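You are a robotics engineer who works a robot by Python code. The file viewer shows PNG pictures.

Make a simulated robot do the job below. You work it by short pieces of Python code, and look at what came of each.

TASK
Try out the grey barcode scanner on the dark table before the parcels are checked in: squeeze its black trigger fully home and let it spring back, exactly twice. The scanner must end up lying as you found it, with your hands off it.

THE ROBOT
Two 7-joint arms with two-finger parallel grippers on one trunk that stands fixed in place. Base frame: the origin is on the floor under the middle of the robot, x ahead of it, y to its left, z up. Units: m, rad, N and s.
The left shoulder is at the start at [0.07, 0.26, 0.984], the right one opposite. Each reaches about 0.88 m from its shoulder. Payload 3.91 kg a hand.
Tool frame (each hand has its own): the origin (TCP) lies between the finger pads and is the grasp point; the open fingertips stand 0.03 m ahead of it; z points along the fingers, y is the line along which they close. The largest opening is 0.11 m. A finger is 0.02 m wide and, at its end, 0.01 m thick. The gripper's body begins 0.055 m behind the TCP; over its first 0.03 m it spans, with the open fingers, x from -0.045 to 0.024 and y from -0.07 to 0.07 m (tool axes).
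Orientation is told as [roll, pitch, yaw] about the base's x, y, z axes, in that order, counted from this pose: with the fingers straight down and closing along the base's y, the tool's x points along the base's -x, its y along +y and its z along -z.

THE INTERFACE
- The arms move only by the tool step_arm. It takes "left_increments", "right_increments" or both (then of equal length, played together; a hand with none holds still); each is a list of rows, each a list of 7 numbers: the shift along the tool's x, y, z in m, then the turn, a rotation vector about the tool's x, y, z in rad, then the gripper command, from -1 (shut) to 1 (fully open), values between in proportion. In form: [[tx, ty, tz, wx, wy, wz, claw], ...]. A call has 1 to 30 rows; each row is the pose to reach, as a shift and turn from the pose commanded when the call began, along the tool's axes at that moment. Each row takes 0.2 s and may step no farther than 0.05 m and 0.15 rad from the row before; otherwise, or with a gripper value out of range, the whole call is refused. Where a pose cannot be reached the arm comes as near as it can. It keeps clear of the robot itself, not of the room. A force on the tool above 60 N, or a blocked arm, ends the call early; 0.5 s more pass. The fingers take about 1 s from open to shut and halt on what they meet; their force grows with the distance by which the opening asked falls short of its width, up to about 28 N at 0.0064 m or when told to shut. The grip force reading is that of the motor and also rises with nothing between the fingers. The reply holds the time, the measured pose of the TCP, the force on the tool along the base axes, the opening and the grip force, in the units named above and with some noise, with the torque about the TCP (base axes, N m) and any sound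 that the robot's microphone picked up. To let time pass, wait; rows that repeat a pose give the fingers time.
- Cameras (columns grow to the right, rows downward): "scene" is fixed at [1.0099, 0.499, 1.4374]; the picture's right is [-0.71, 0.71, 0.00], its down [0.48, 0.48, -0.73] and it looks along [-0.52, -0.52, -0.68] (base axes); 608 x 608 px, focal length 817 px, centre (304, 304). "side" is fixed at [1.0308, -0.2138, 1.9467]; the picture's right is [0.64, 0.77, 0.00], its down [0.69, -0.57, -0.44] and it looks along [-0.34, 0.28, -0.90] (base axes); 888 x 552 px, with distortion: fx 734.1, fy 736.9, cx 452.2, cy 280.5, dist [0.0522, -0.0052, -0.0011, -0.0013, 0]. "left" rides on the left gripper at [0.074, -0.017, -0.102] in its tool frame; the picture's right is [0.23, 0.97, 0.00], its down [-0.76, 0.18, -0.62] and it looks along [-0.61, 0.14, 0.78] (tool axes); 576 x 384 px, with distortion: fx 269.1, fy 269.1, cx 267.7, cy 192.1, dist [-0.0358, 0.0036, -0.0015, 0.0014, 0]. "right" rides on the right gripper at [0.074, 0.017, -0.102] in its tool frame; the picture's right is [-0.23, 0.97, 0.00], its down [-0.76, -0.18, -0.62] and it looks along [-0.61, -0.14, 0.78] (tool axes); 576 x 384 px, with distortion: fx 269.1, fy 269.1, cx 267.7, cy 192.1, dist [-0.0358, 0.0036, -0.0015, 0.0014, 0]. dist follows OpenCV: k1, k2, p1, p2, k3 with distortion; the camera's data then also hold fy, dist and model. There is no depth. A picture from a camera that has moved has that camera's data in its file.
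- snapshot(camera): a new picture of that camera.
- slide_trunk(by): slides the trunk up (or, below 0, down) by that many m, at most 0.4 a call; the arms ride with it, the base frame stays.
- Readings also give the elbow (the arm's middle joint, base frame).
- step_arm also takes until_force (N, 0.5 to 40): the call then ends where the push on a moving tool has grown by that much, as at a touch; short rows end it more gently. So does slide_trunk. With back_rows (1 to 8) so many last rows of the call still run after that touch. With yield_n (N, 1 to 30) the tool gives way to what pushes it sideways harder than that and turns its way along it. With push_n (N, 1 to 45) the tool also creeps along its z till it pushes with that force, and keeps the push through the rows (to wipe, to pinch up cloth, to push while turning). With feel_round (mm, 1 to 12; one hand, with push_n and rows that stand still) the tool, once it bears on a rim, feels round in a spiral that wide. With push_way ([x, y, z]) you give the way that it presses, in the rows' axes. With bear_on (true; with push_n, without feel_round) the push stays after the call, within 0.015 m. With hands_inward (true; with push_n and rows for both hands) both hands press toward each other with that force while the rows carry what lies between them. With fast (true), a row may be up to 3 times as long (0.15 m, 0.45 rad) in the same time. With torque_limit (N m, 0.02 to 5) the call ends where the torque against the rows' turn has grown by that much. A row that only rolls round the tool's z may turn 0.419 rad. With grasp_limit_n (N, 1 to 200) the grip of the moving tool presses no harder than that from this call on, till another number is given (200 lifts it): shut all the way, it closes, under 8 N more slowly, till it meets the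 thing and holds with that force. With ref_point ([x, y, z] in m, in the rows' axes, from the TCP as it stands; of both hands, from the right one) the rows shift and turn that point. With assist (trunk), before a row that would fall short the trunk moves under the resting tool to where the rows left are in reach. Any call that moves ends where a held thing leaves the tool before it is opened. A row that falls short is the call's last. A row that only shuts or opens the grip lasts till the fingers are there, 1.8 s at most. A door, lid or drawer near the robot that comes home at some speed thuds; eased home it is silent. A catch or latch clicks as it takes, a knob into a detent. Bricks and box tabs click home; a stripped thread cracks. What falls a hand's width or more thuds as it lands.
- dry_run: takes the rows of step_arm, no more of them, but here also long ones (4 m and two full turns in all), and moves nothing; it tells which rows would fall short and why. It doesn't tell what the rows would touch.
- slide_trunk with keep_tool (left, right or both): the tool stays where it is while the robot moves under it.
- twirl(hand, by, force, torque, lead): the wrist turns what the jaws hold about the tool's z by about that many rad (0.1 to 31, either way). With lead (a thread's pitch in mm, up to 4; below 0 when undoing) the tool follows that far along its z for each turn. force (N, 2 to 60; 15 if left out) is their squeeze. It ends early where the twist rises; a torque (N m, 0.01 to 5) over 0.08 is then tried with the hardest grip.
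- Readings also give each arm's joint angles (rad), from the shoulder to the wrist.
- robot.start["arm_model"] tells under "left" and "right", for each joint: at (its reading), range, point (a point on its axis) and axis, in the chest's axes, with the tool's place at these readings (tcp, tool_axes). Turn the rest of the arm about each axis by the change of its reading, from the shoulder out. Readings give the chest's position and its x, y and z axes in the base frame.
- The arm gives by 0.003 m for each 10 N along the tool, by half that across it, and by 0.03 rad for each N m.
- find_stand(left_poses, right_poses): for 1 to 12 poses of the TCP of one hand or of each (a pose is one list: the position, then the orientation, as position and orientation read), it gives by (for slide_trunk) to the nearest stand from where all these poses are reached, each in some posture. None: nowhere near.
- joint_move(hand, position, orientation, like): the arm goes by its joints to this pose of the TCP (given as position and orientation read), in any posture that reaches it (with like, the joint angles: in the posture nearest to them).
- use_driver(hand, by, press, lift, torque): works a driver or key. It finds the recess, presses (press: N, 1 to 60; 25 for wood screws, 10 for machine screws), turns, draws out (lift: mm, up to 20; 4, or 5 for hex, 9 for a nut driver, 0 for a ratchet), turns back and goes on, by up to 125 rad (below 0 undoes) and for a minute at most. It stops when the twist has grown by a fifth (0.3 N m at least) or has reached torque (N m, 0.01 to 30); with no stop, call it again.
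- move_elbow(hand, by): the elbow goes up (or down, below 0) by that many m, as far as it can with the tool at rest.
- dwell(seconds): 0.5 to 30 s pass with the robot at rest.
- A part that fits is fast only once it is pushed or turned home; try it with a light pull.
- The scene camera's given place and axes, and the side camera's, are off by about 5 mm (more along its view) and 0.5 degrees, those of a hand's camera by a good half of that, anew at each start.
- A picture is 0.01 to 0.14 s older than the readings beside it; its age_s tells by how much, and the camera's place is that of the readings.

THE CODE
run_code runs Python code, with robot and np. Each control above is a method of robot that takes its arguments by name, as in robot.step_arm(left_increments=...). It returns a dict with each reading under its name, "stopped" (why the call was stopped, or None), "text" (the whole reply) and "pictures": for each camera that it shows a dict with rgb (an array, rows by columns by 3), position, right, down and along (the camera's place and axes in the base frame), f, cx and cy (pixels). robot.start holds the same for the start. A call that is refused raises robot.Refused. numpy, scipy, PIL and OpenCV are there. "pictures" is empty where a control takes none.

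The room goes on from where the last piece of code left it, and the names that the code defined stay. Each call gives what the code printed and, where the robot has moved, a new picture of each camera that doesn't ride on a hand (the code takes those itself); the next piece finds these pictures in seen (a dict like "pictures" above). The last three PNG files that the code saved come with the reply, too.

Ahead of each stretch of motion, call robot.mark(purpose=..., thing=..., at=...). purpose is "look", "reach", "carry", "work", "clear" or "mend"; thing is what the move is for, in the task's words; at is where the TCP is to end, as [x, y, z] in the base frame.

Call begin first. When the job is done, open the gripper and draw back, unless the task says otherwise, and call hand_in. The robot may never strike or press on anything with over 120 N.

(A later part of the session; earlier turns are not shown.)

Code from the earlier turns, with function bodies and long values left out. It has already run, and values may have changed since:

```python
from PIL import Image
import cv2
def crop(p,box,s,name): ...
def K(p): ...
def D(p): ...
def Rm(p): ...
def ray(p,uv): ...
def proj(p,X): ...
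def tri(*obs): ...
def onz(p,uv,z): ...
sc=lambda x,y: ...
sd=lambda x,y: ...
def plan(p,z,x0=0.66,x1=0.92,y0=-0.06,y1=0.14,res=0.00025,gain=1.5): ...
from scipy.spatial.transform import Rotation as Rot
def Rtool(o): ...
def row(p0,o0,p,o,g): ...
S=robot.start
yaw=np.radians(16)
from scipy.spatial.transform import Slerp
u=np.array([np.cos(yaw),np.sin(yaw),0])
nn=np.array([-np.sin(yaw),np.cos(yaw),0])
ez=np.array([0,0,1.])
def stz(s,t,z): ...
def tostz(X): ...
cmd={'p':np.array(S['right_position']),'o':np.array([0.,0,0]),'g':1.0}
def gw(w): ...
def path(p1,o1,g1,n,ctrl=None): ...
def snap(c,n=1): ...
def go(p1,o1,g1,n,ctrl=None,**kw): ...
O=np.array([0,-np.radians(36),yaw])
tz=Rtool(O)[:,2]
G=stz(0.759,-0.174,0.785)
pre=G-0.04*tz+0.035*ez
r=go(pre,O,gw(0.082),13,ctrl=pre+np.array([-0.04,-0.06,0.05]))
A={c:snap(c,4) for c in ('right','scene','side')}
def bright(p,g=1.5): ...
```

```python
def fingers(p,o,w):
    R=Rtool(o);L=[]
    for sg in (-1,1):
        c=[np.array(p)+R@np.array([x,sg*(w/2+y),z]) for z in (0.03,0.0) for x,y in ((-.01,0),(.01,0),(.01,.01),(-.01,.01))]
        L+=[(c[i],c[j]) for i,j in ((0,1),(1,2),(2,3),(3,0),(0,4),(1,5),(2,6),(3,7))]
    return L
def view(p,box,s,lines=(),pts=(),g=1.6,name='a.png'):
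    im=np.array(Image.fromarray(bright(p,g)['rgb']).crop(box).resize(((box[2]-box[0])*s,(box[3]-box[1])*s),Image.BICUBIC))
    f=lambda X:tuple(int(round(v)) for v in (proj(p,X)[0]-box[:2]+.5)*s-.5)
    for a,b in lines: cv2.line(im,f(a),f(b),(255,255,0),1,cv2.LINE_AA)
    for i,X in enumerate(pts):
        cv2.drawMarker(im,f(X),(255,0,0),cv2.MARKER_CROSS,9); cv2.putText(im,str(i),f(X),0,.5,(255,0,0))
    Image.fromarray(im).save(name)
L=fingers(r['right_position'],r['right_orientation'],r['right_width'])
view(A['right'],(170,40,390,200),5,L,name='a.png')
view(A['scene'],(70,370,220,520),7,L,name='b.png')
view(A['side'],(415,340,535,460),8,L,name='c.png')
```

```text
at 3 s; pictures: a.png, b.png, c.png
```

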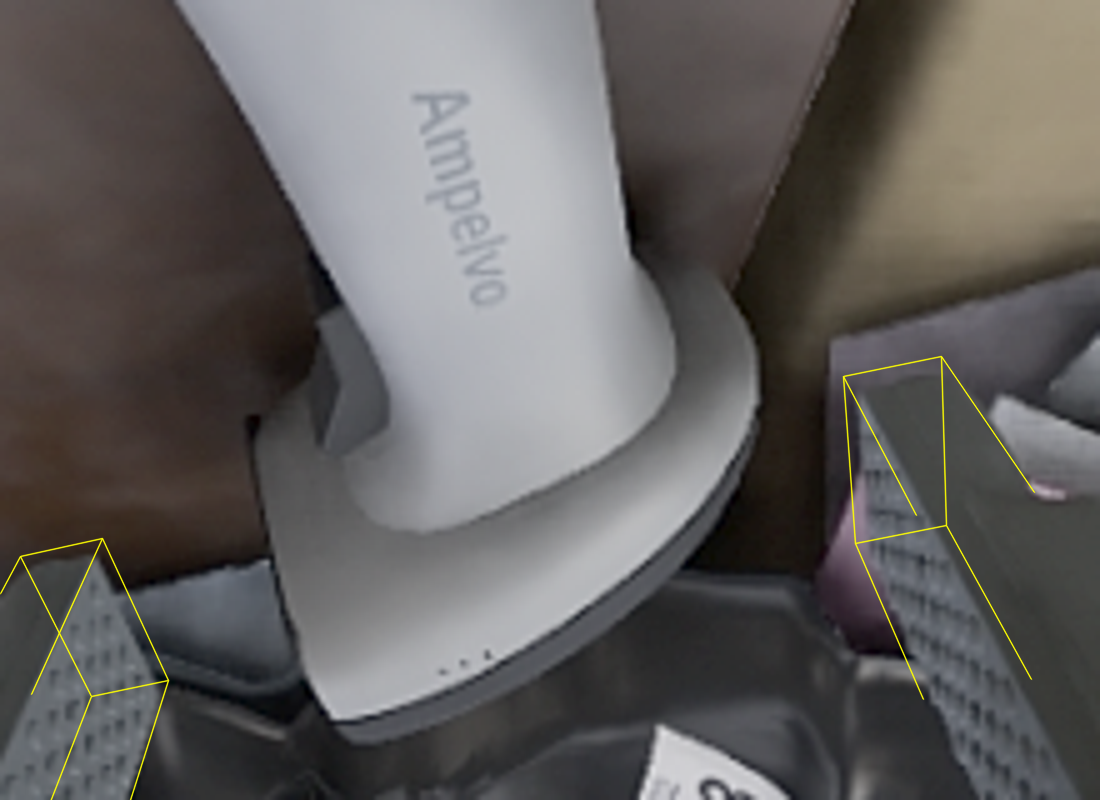

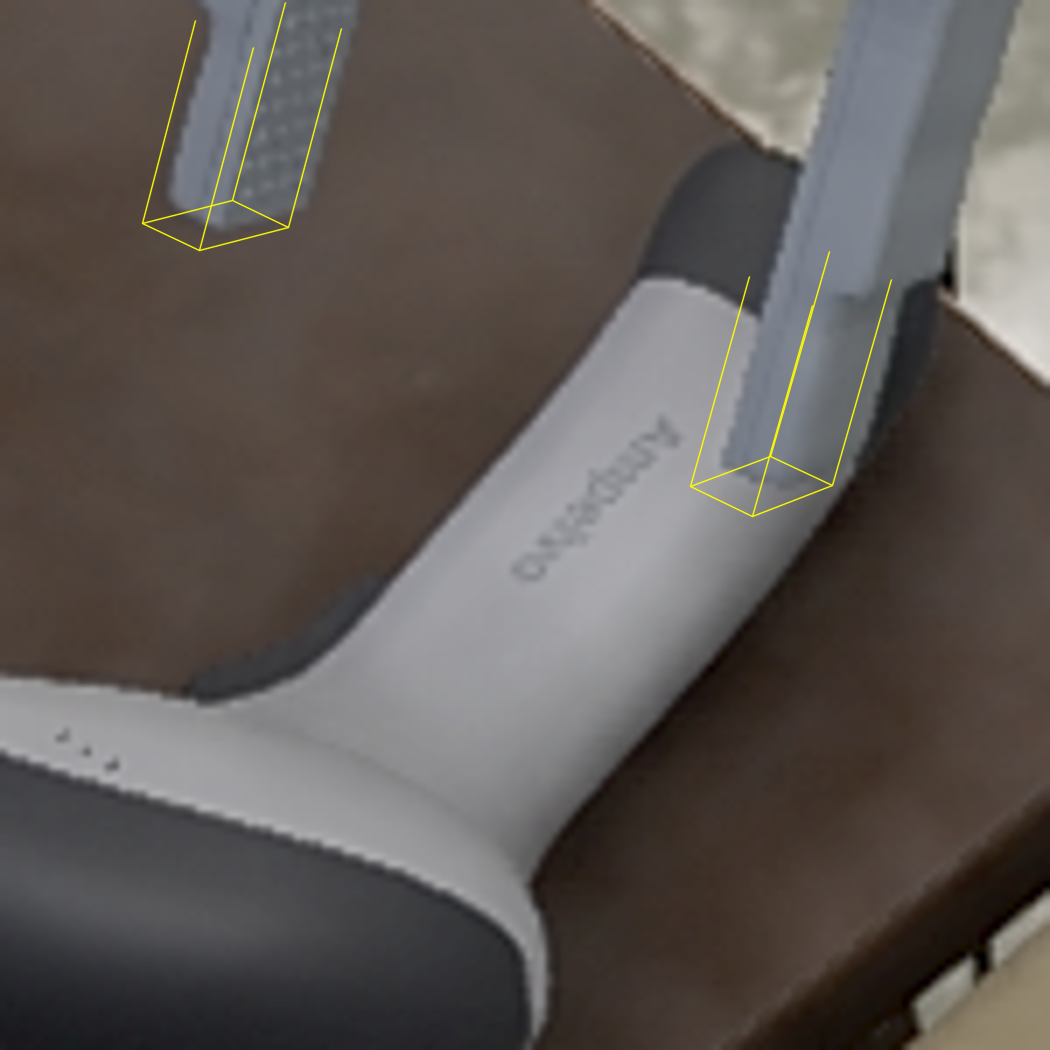

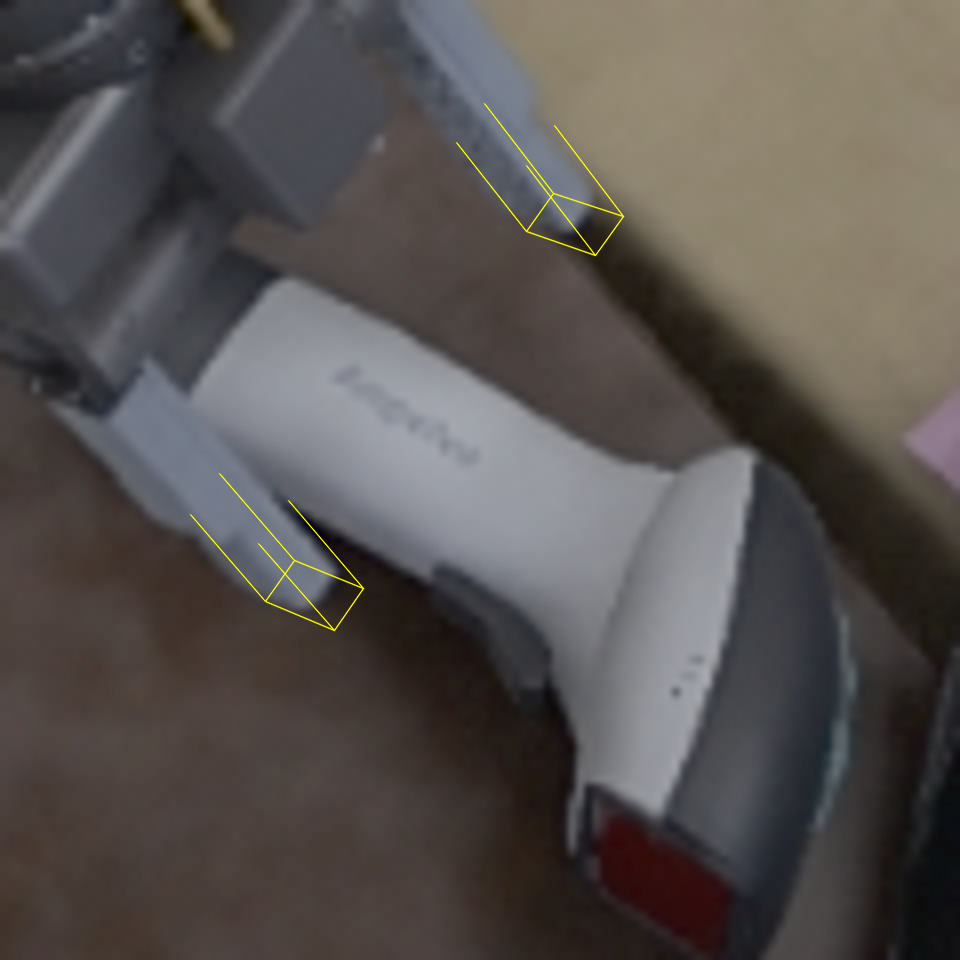

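```python
def corr(p,c):
    q=dict(p); d={'scene':(2.9,-2.7),'side':(-2.7,-1.75),'right':(0,1.0)}[c]
    q['cx']=p['cx']+d[0]; q['cy']=p['cy']+d[1]; return q
C={c:corr(A[c],c) for c in A}
ub=lambda b,s:(lambda x,y:(b[0]+(x+.5)/s-.5,b[1]+(y+.5)/s-.5))
h_=ub((170,40),5); s_=ub((70,370),7); d_=ub((415,340),8)
F={'A':[h_(442,104),s_(668,432),d_(345,378)],'o':[h_(490,290),s_(529,568),d_(469,456)],
 'dot1':[h_(442,672),s_(64,737),d_(677,692)],'dot3':[h_(487,655),s_(113,765),d_(697,659)],
 'trig low up':[h_(318,320),s_(368,576),d_(433,573)],
 'trig top up':[h_(325,452),s_(192,686),d_(541,683)]}
for k,v in F.items():
    X,e=tri((C['right'],v[0]),(C['scene'],v[1]),(C['side'],v[2])); print(k,X,tostz(X),e)
X,e=tri((C['scene'],(255.5,457.5)),(C['side'],sd(405,38)));print('corner',X,e)
def plan2(p,z,s0=0.70,s1=0.84,t0=-0.235,t1=-0.115,res=0.00015,gain=1.7):
    ss=np.arange(s0,s1,res);ts=np.arange(t1,t0,-res)
    SS,TT=np.meshgrid(ss,ts)
    X=SS.reshape(-1,1)*u+TT.reshape(-1,1)*nn+z*ez
    uv=proj(p,X).reshape(SS.shape+(2,)).astype(np.float32)
    im=cv2.remap(np.asarray(p['rgb']),uv[...,0],uv[...,1],cv2.INTER_CUBIC)
    im=(255*(im/255.)**(1/gain)).astype(np.uint8).copy()
    for x in np.arange(np.ceil(s0/.01)*.01,s1,.01):
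        c=int(round((x-s0)/res)); cv2.putText(im,'%.2f'%x,(c-15,12),0,.4,(255,255,0))
        for y in np.arange(np.ceil(t0/.01)*.01,t1,.01):
            cv2.drawMarker(im,(c,int(round((t1-y)/res))),(0,255,255),cv2.MARKER_CROSS,5)
    for y in np.arange(np.ceil(t0/.01)*.01,t1,.01):
        cv2.putText(im,'%.2f'%y,(0,int(round((t1-y)/res))+4),0,.4,(255,255,0))
    return im
for c,nm in (('right','a'),('scene','b'),('side','c')): Image.fromarray(plan2(C[c],0.775)).save(nm+'.png')
```

```text
A [0.7486 0.0388 0.7873] [ 0.7303 -0.169   0.7873] [0.0006, 0.0006, 0.0008]
o [0.7779 0.0465 0.79  ] [ 0.7606 -0.1697  0.79  ] [0.0001, 0.0002, 0.0003]
dot1 [0.8456 0.0416 0.8147] [ 0.8243 -0.1931  0.8147] [0.0008, 0.001, 0.0006]
dot3 [0.8431 0.0491 0.8135] [ 0.824  -0.1852  0.8135] [0.0007, 0.0009, 0.0007]
trig low up [0.7913 0.026  0.7831] [ 0.7678 -0.1931  0.7831] [0.001, 0.0012, 0.0013]
trig top up [0.8215 0.0266 0.7862] [ 0.797  -0.2009  0.7862] [0.0017, 0.0005, 0.0013]
corner [0.6855 0.1014 0.7424] [0.0001, 0.0001]
at 3 s; pictures: a.png, b.png, c.png
```

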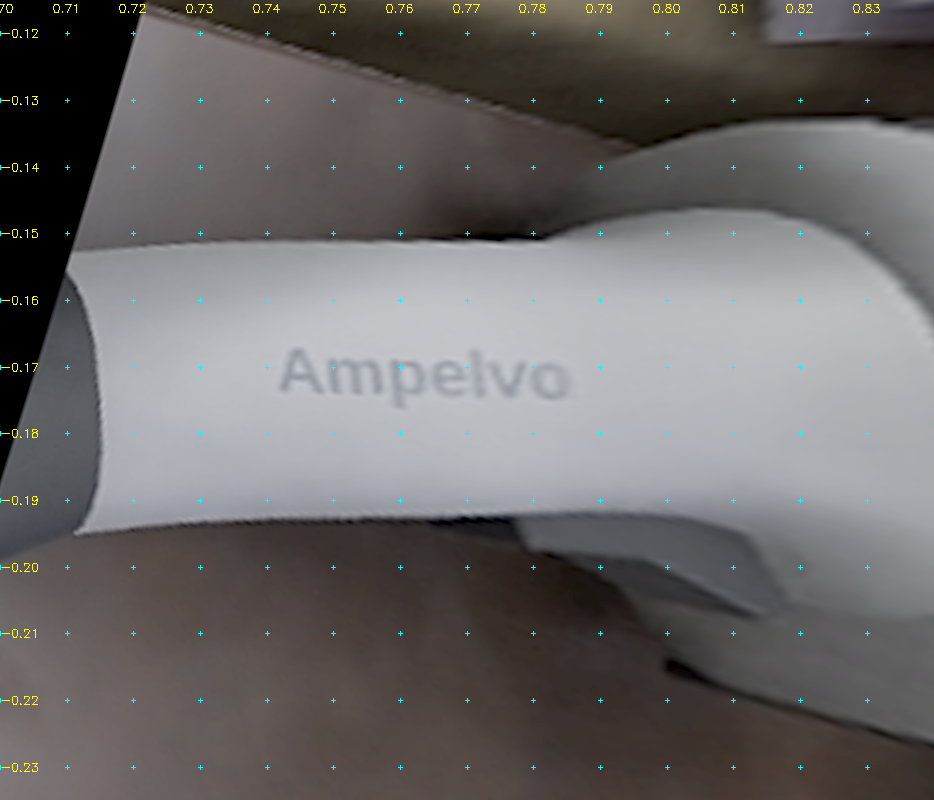

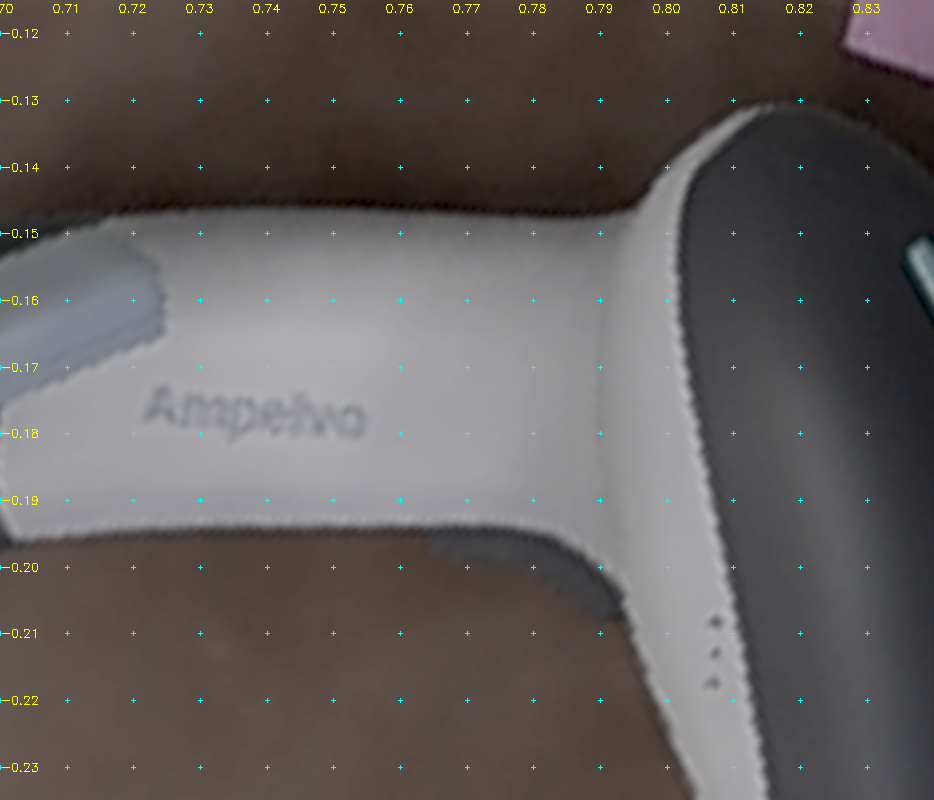

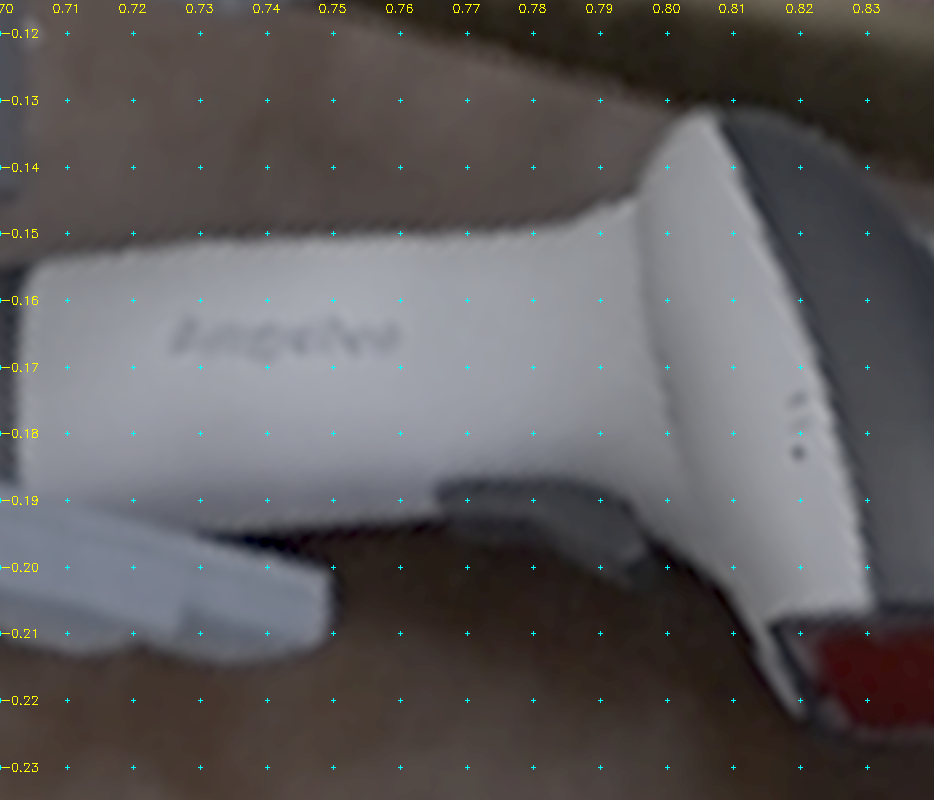

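```python
G=stz(0.766,-0.173,0.7925)
rows=path(G,O,gw(0.072),7)
print(robot.dry_run(right_increments=rows)['text'])
robot.mark(purpose='reach',thing='barcode scanner trigger',at=[float(v) for v in G])
r=go(G,O,gw(0.072),7)
print(tostz(r['right_position']))
B={c:corr(snap(c,4),c) for c in ('right','scene','side')}
L=fingers(r['right_position'],r['right_orientation'],r['right_width'])
view(B['right'],(160,80,400,260),5,name='a.png')
view(B['scene'],(50,400,200,550),7,name='b.png')
view(B['side'],(435,350,535,460),9,name='c.png')
```

```text
every row is in reach
time: 5.6
left_position: [0.5721, 0.3138, 1.0387]
left_orientation: [0.001, -0.001, 0.001]
left_ft_force: [-0.6, 0.0, 0.0]
left_ft_torque: [0.0, 0.01, -0.02]
left_width: 0.1098
left_gripper_force: 0.1
left_joint angles: [2.47, 0.262, -2.515, 1.169, -1.461, 1.011, 2.098]
left_elbow: [0.32, 0.3397, 1.2553]
right_position: [0.7851, 0.0462, 0.7939]
right_orientation: [0.002, -0.626, 0.281]
right_ft_force: [0.1, -0.3, -0.4]
right_ft_torque: [-0.02, 0.0, 0.0]
right_width: 0.0762
right_gripper_force: 0.1
right_joint angles: [1.698, -0.361, -2.274, 0.375, -0.799, 0.351, 2.372]
right_elbow: [0.4149, -0.104, 1.0112]
right joints allow a turn about the tool's z of: [0.698, -5.585]
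trunk travel left (down, up): [-0.494, 0.446]
chest position: [-0.0004, -0.0006, 0.9837]
chest axes: [[1.0, 0.0, -0.0002], [0.0, 1.0, -0.0002], [0.0002, 0.0002, 1.0]]
[ 0.7674 -0.172   0.7939]
at 6 s; pictures: scene, side, a.png, b.png, c.png
```

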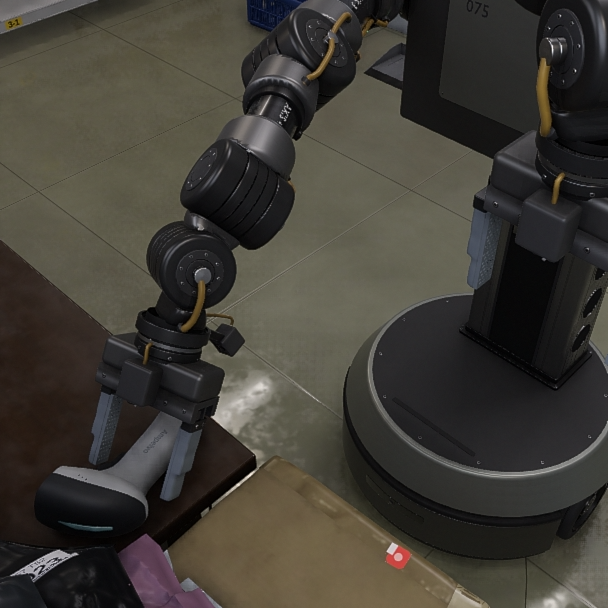

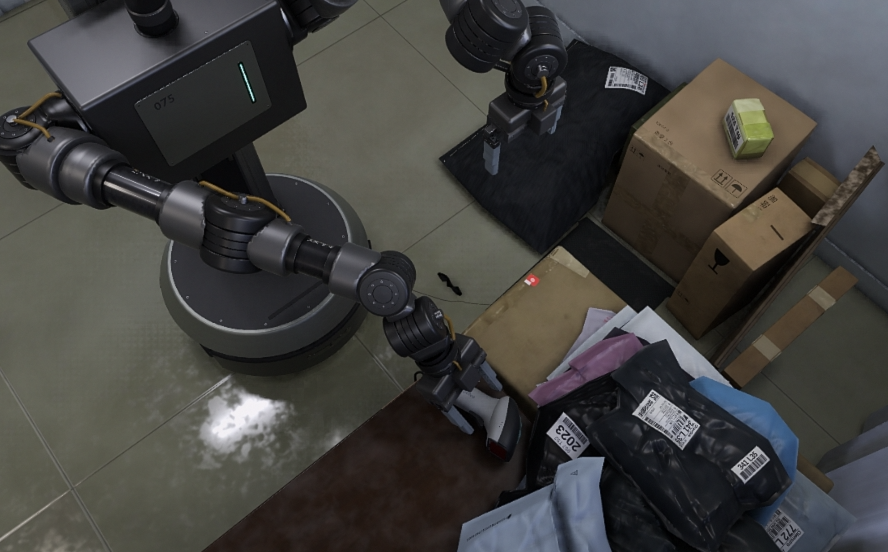

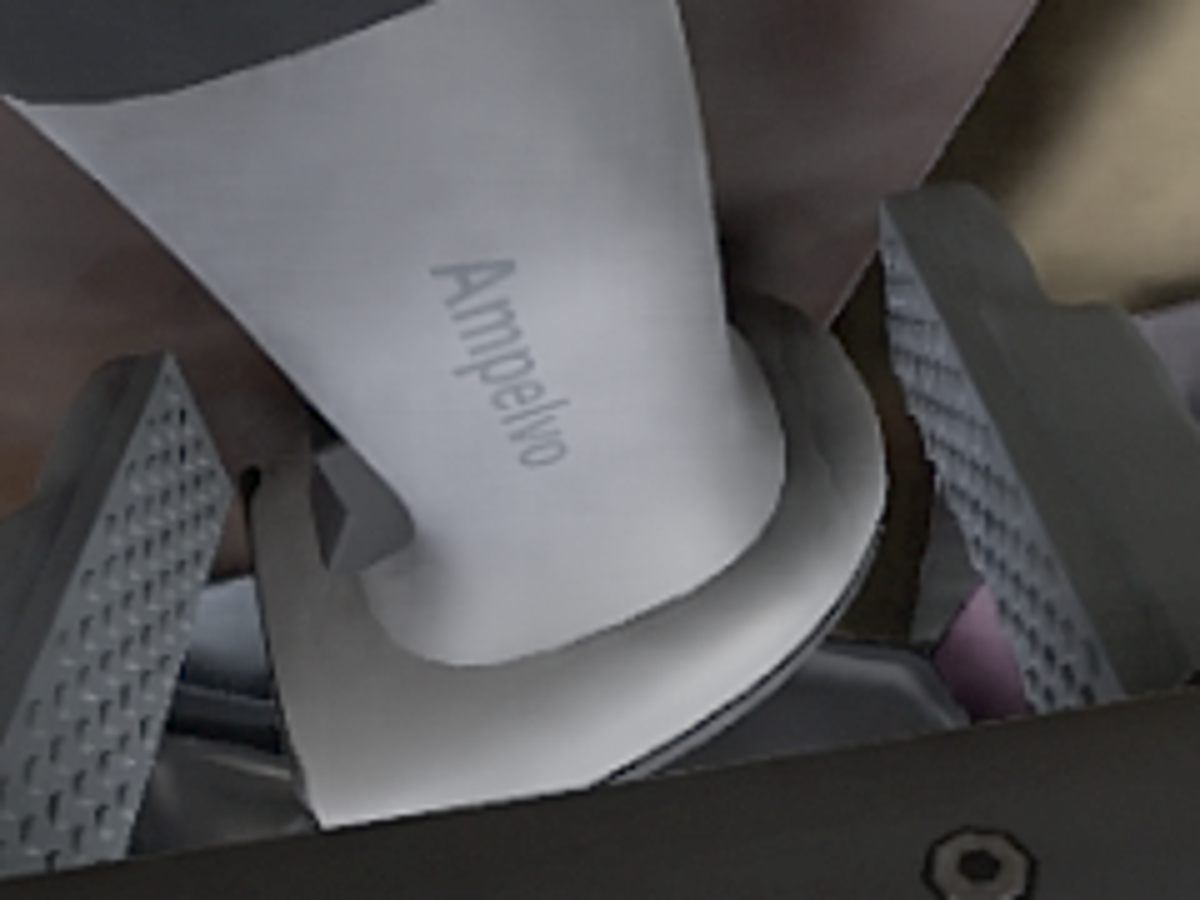

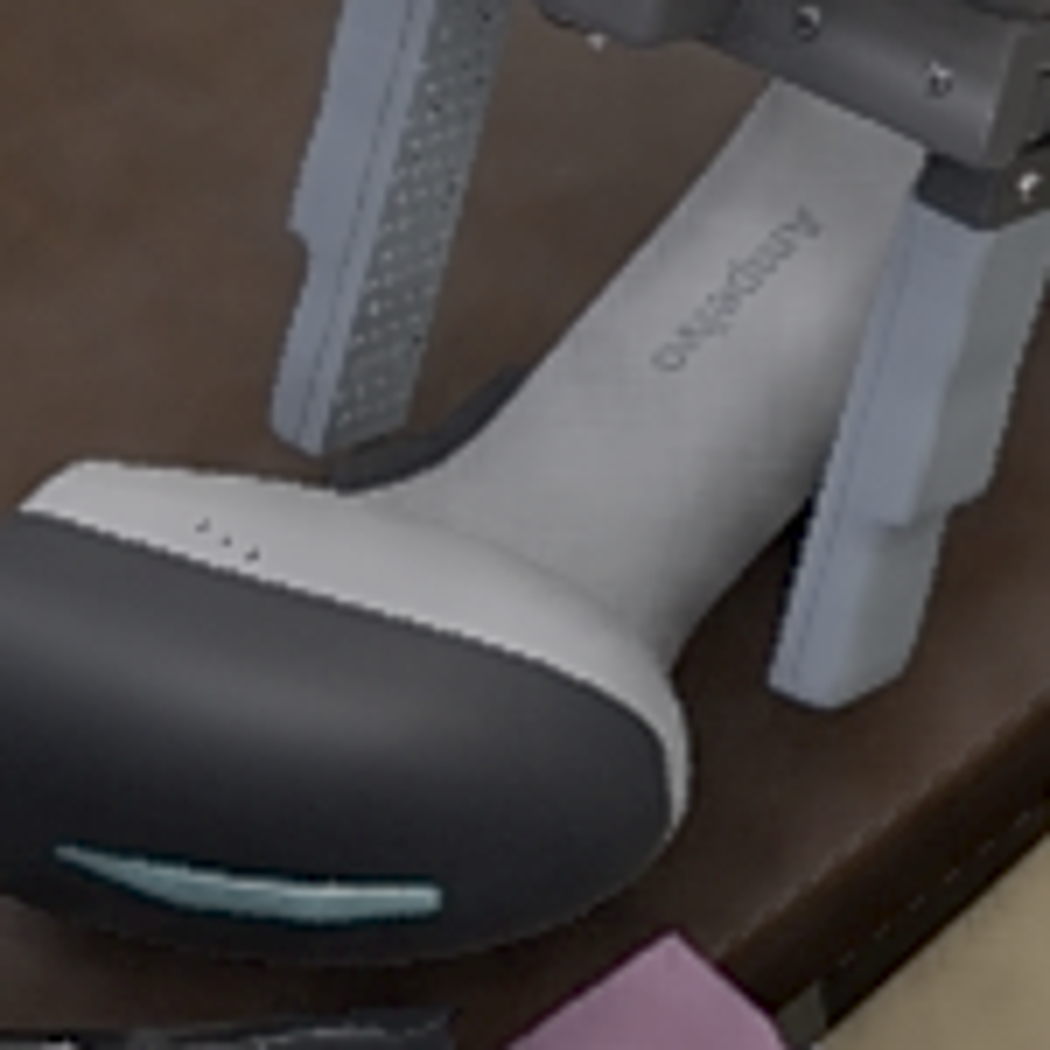

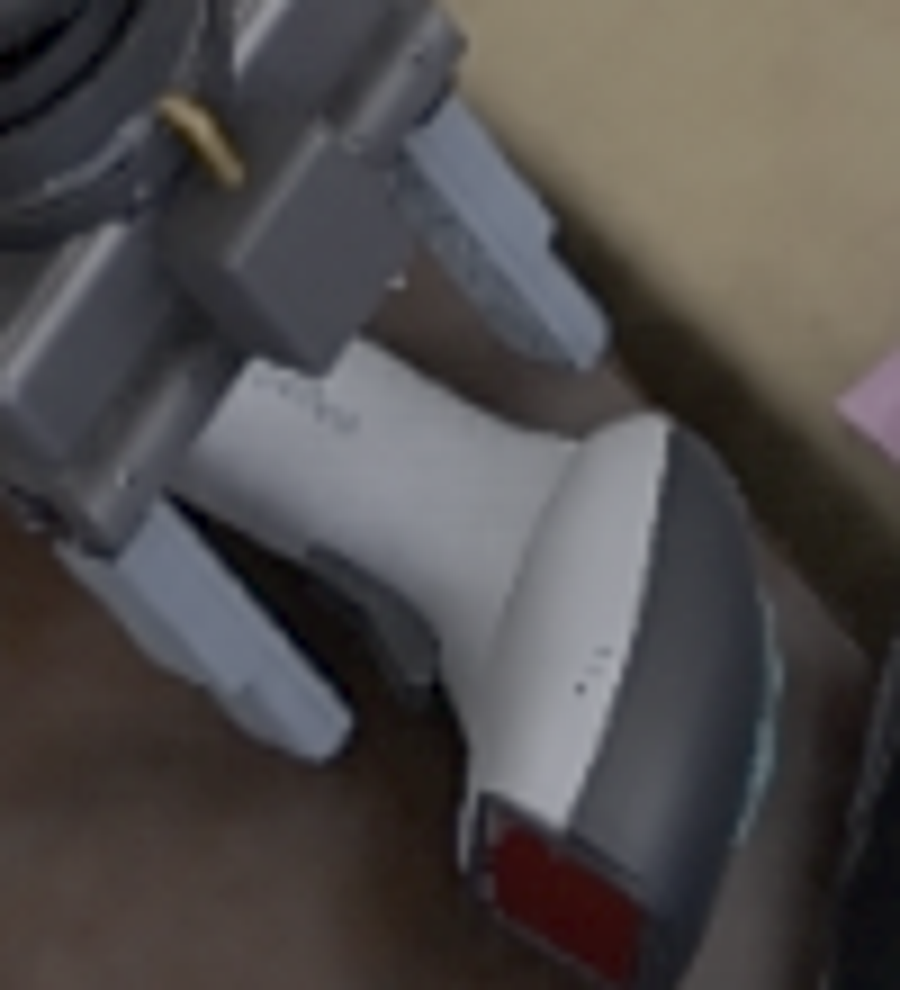

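```python
hb=ub((160,80),5); sb=ub((50,400),7); db=ub((435,350),9)
for k,a,b in [('low up',h_(318,320),hb(315,457)),('top up',h_(325,452),hb(330,570)),('kink',h_(338,375),hb(348,510)),('o',h_(490,290),hb(544,451))]:
    X,e=tri((C['right'],a),(B['right'],b));print(k,tostz(X),e)
for k,v in {'front corner trig':[hb(237,485),sb(320,456),db(352,725)],'front corner back':[hb(893,345),sb(770,685),db(585,367)]}.items():
    X,e=tri((B['right'],v[0]),(B['scene'],v[1]),(B['side'],v[2]));print(k,tostz(X),e)
L=fingers(r['right_position'],r['right_orientation'],0.052)
view(B['right'],(160,80,400,260),5,L,name='a.png')
view(B['scene'],(70,420,190,520),9,L,name='b.png')
view(B['side'],(435,350,535,460),9,L,name='c.png')
```

```text
low up [ 0.7699 -0.1948  0.7818] [0.0001, 0.0001]
top up [ 0.7991 -0.2033  0.7847] [0.0003, 0.0003]
kink [ 0.7801 -0.195   0.7843] [0.0001, 0.0001]
o [ 0.762  -0.1701  0.789 ] [0.0002, 0.0002]
front corner trig [ 0.7897 -0.2112  0.7747] [0.0003, 0.0003, 0.0004]
front corner back [ 0.7889 -0.1331  0.7745] [0.0006, 0.0008, 0.0012]
at 6 s; pictures: a.png, b.png, c.png
```

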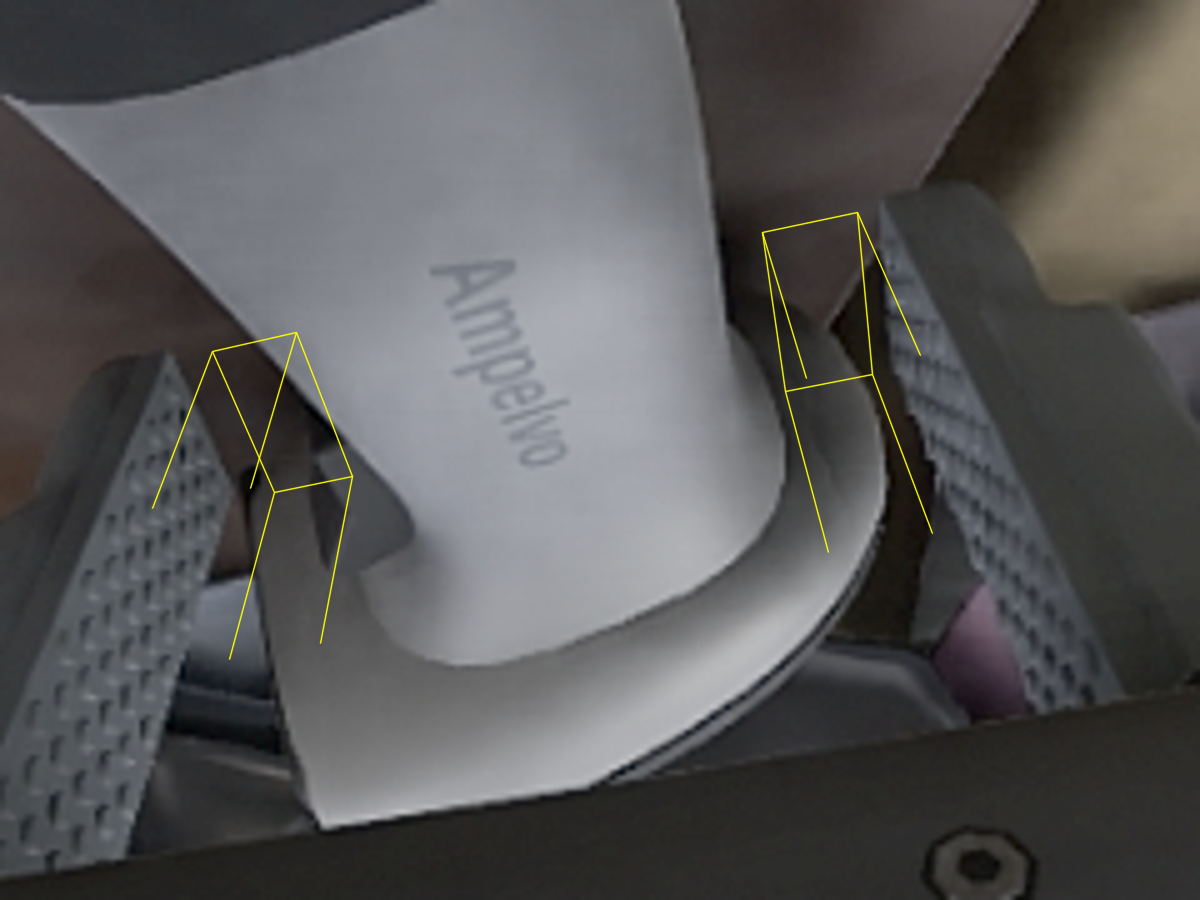

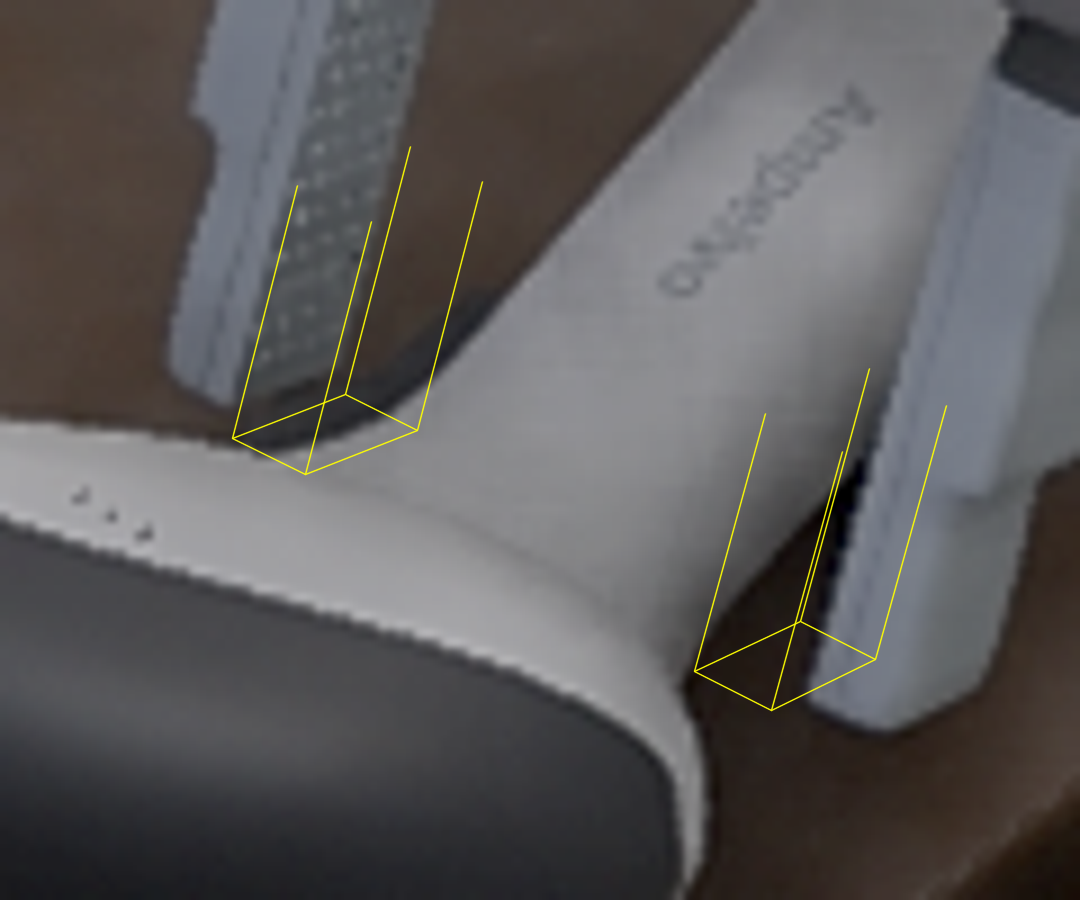

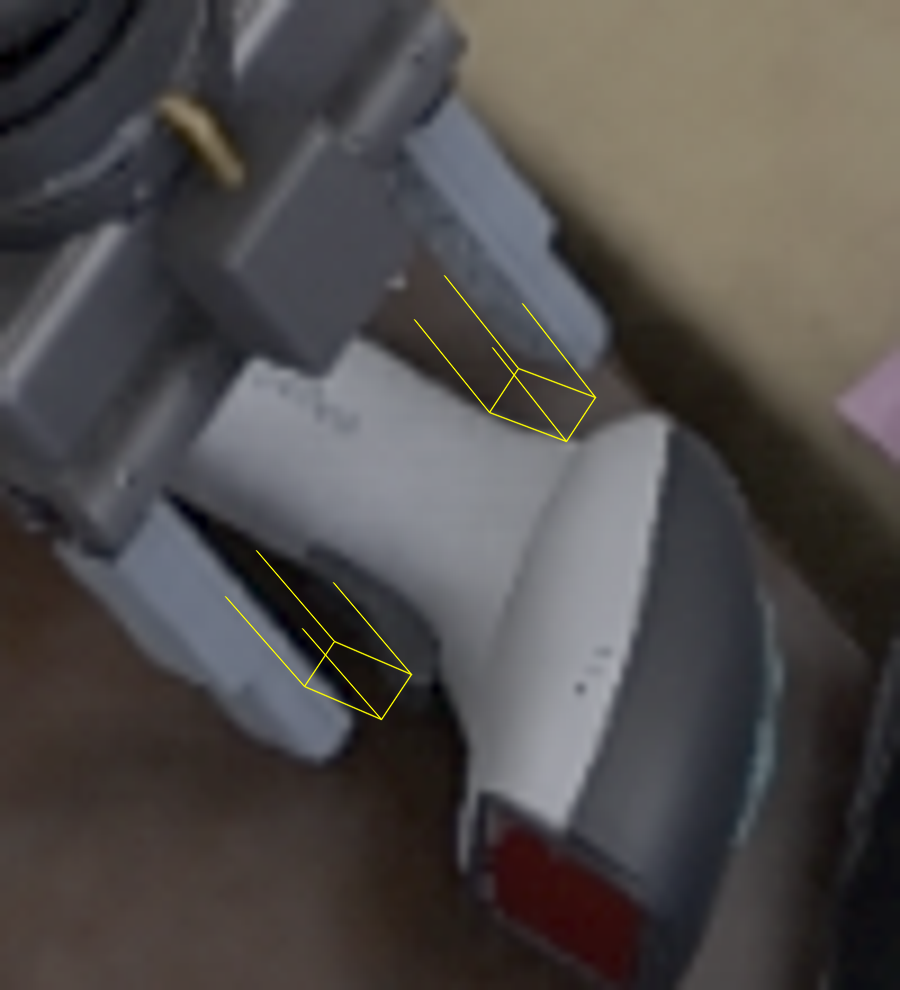

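```python
robot.mark(purpose='work',thing='barcode scanner trigger',at=[float(v) for v in G])
r=robot.step_arm(right_increments=[[0,0,0,0,0,0,-1]]*2); cmd['g']=-1
print(r['text'])
Q1={c:corr(snap(c,4),c) for c in ('right','scene','side')}
view(Q1['right'],(160,80,400,260),5,name='a.png')
view(Q1['scene'],(50,400,200,550),7,name='b.png')
view(Q1['side'],(435,350,535,460),9,name='c.png')
```

```text
time: 6.6
left_position: [0.5723, 0.3139, 1.0386]
left_orientation: [0.001, 0.001, 0.001]
left_ft_force: [0.4, 0.1, 0.4]
left_mean force: [-0.14, -0.13, -0.29]
left_ft_torque: [0.01, 0.0, 0.0]
left_width: 0.1098
left_gripper_force: 0.1
left_joint angles: [2.471, 0.262, -2.515, 1.169, -1.461, 1.011, 2.098]
left_elbow: [0.32, 0.3397, 1.2553]
right_position: [0.7856, 0.045, 0.7939]
right_orientation: [0.001, -0.623, 0.28]
right_ft_force: [0.5, -0.3, 0.2]
right_mean force: [-0.06, -0.21, 0.3]
right_ft_torque: [0.01, 0.04, 0.04]
right_width: 0.0469
right_gripper_force: 28.1
right_joint angles: [1.693, -0.368, -2.29, 0.358, -0.796, 0.37, 2.374]
right_elbow: [0.4166, -0.1013, 1.0037]
right joints allow a turn about the tool's z of: [0.698, -5.585]
trunk travel left (down, up): [-0.494, 0.446]
chest position: [-0.0002, -0.0006, 0.9837]
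chest axes: [[1.0, 0.0, -0.0004], [0.0, 1.0, -0.0002], [0.0004, 0.0002, 1.0]]
heard: click
at 7 s; pictures: scene, side, a.png, b.png, c.png
```

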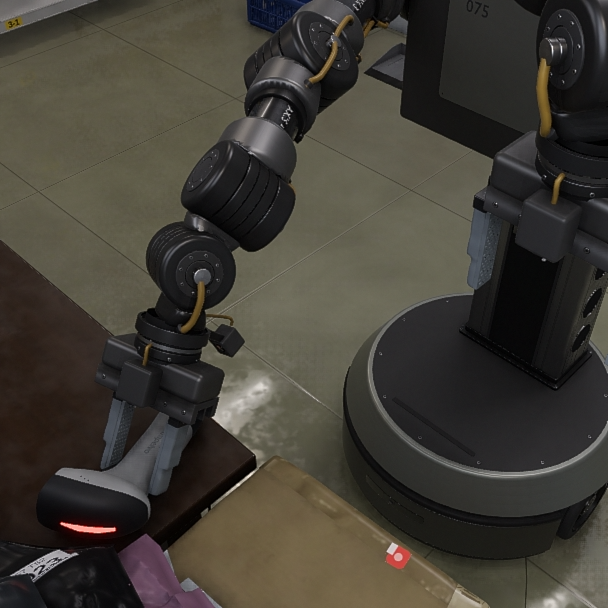

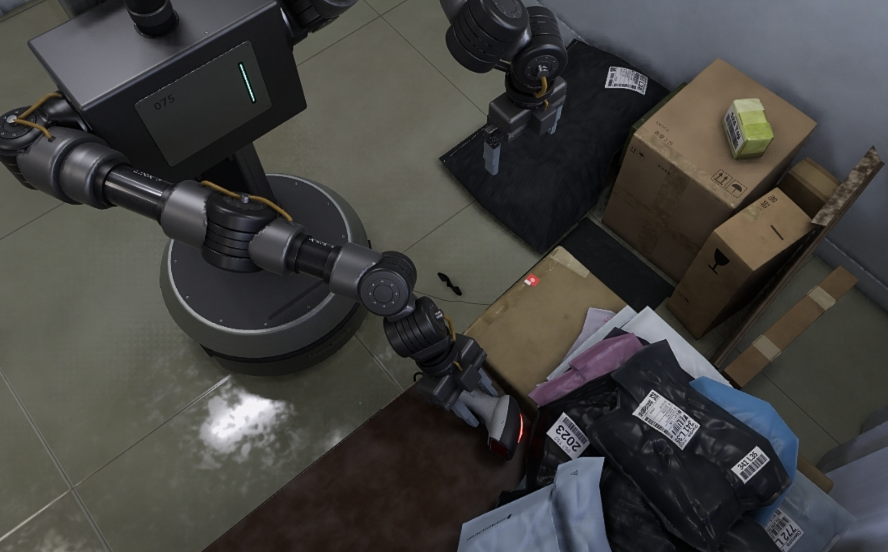

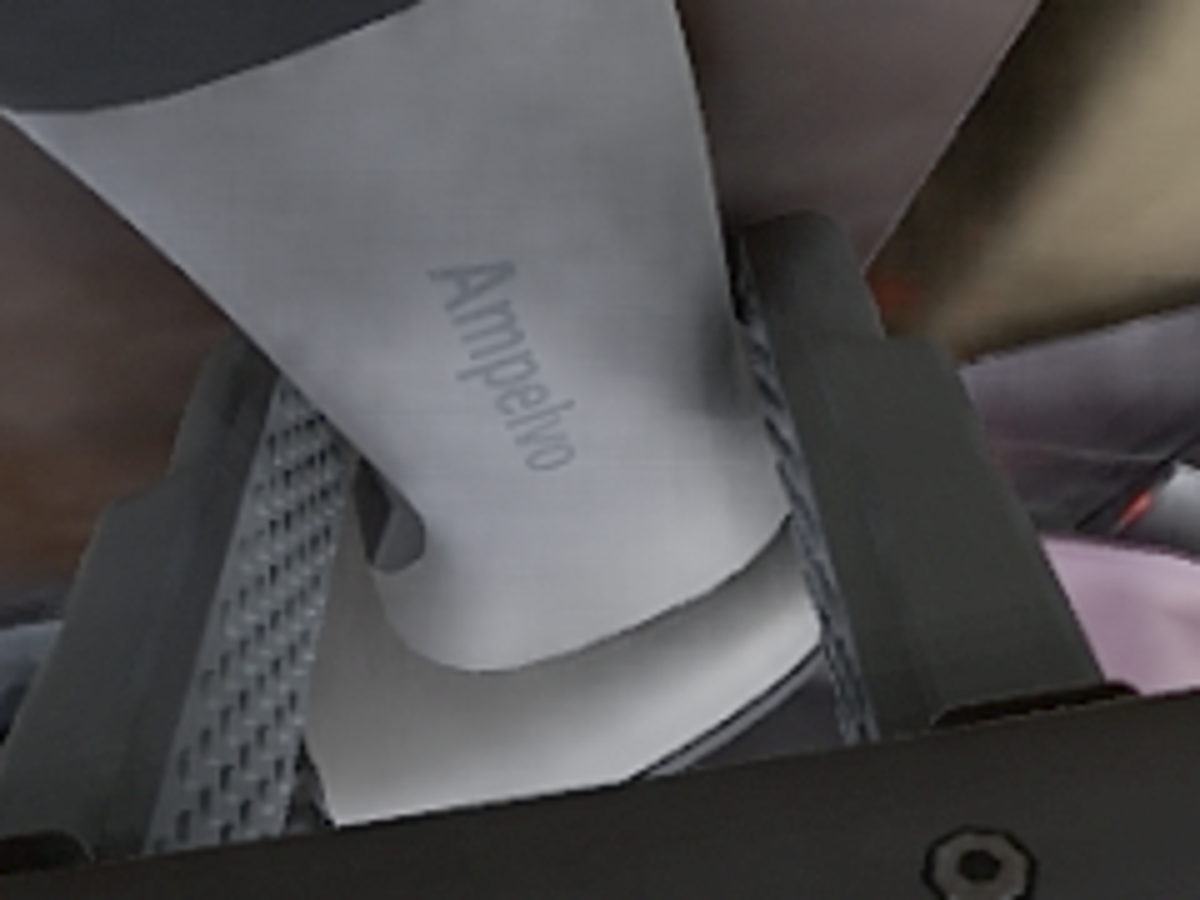

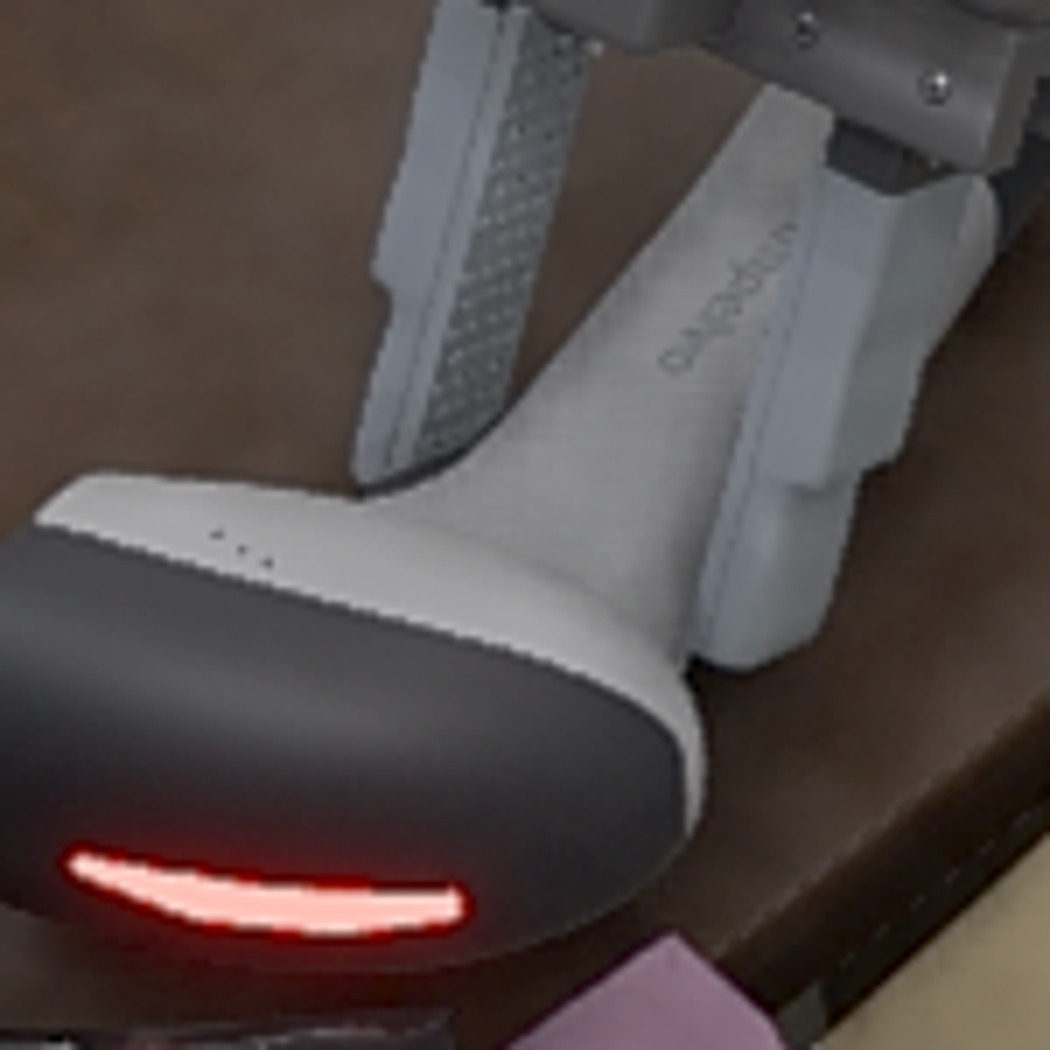

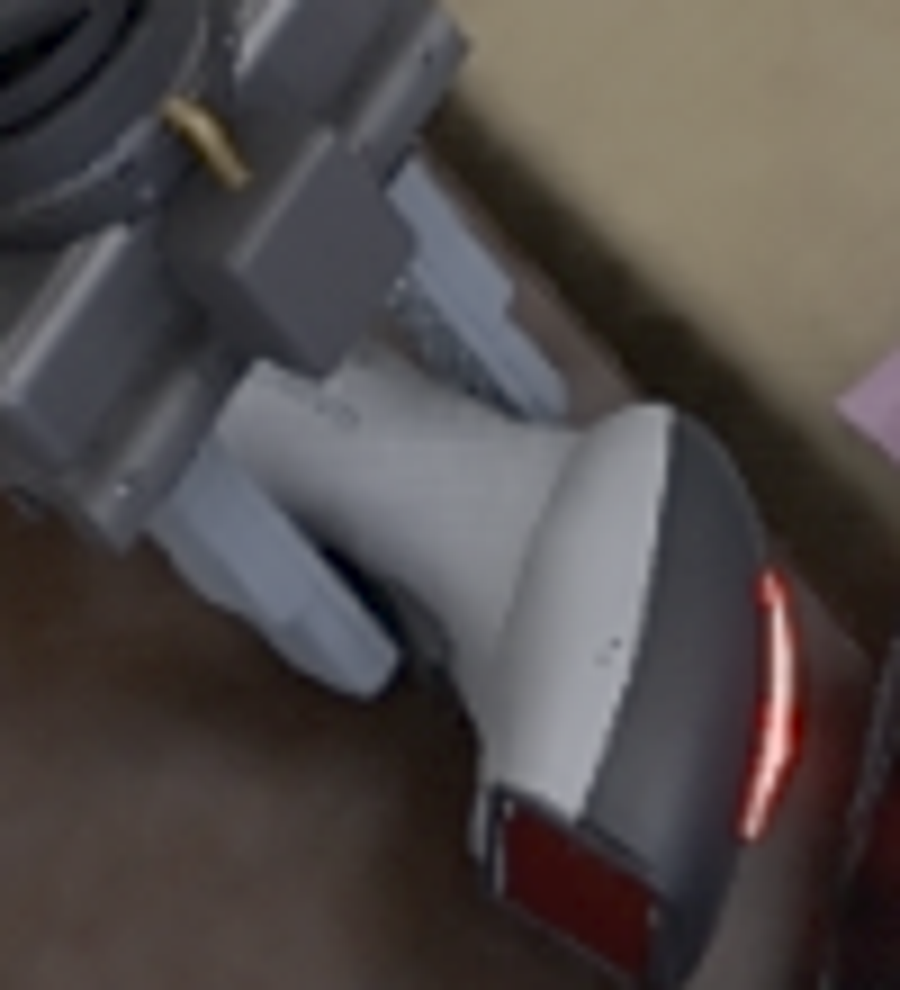

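```python
r=robot.step_arm(right_increments=[[0,0,0,0,0,0,gw(0.070)]]*2); cmd['g']=gw(0.070)
print(r['text'])
U1={c:corr(snap(c,4),c) for c in ('right','scene')}
view(U1['right'],(160,80,400,260),5,name='a.png')
view(U1['scene'],(50,400,200,550),7,name='b.png')
```

```text
time: 7.6
left_position: [0.572, 0.3138, 1.0387]
left_orientation: [0.001, -0.001, 0.001]
left_ft_force: [0.8, 0.3, 0.1]
left_mean force: [0.17, 0.06, -0.19]
left_ft_torque: [-0.03, 0.0, 0.0]
left_width: 0.1098
left_gripper_force: 0.1
left_joint angles: [2.47, 0.262, -2.515, 1.169, -1.461, 1.011, 2.098]
left_elbow: [0.32, 0.3397, 1.2553]
right_position: [0.785, 0.0455, 0.7947]
right_orientation: [0.001, -0.623, 0.28]
right_ft_force: [-0.1, -0.2, -0.3]
right_mean force: [-0.15, -0.04, -0.38]
right_ft_torque: [0.03, 0.0, -0.02]
right_width: 0.0696
right_gripper_force: 0.1
right_joint angles: [1.696, -0.367, -2.286, 0.361, -0.798, 0.367, 2.372]
right_elbow: [0.4143, -0.1032, 1.0055]
right joints allow a turn about the tool's z of: [0.698, -5.585]
trunk travel left (down, up): [-0.494, 0.446]
chest position: [-0.0004, -0.0007, 0.9837]
chest axes: [[1.0, 0.0, -0.0002], [0.0, 1.0, -0.0001], [0.0002, 0.0001, 1.0]]
at 8 s; pictures: scene, side, a.png, b.png
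```

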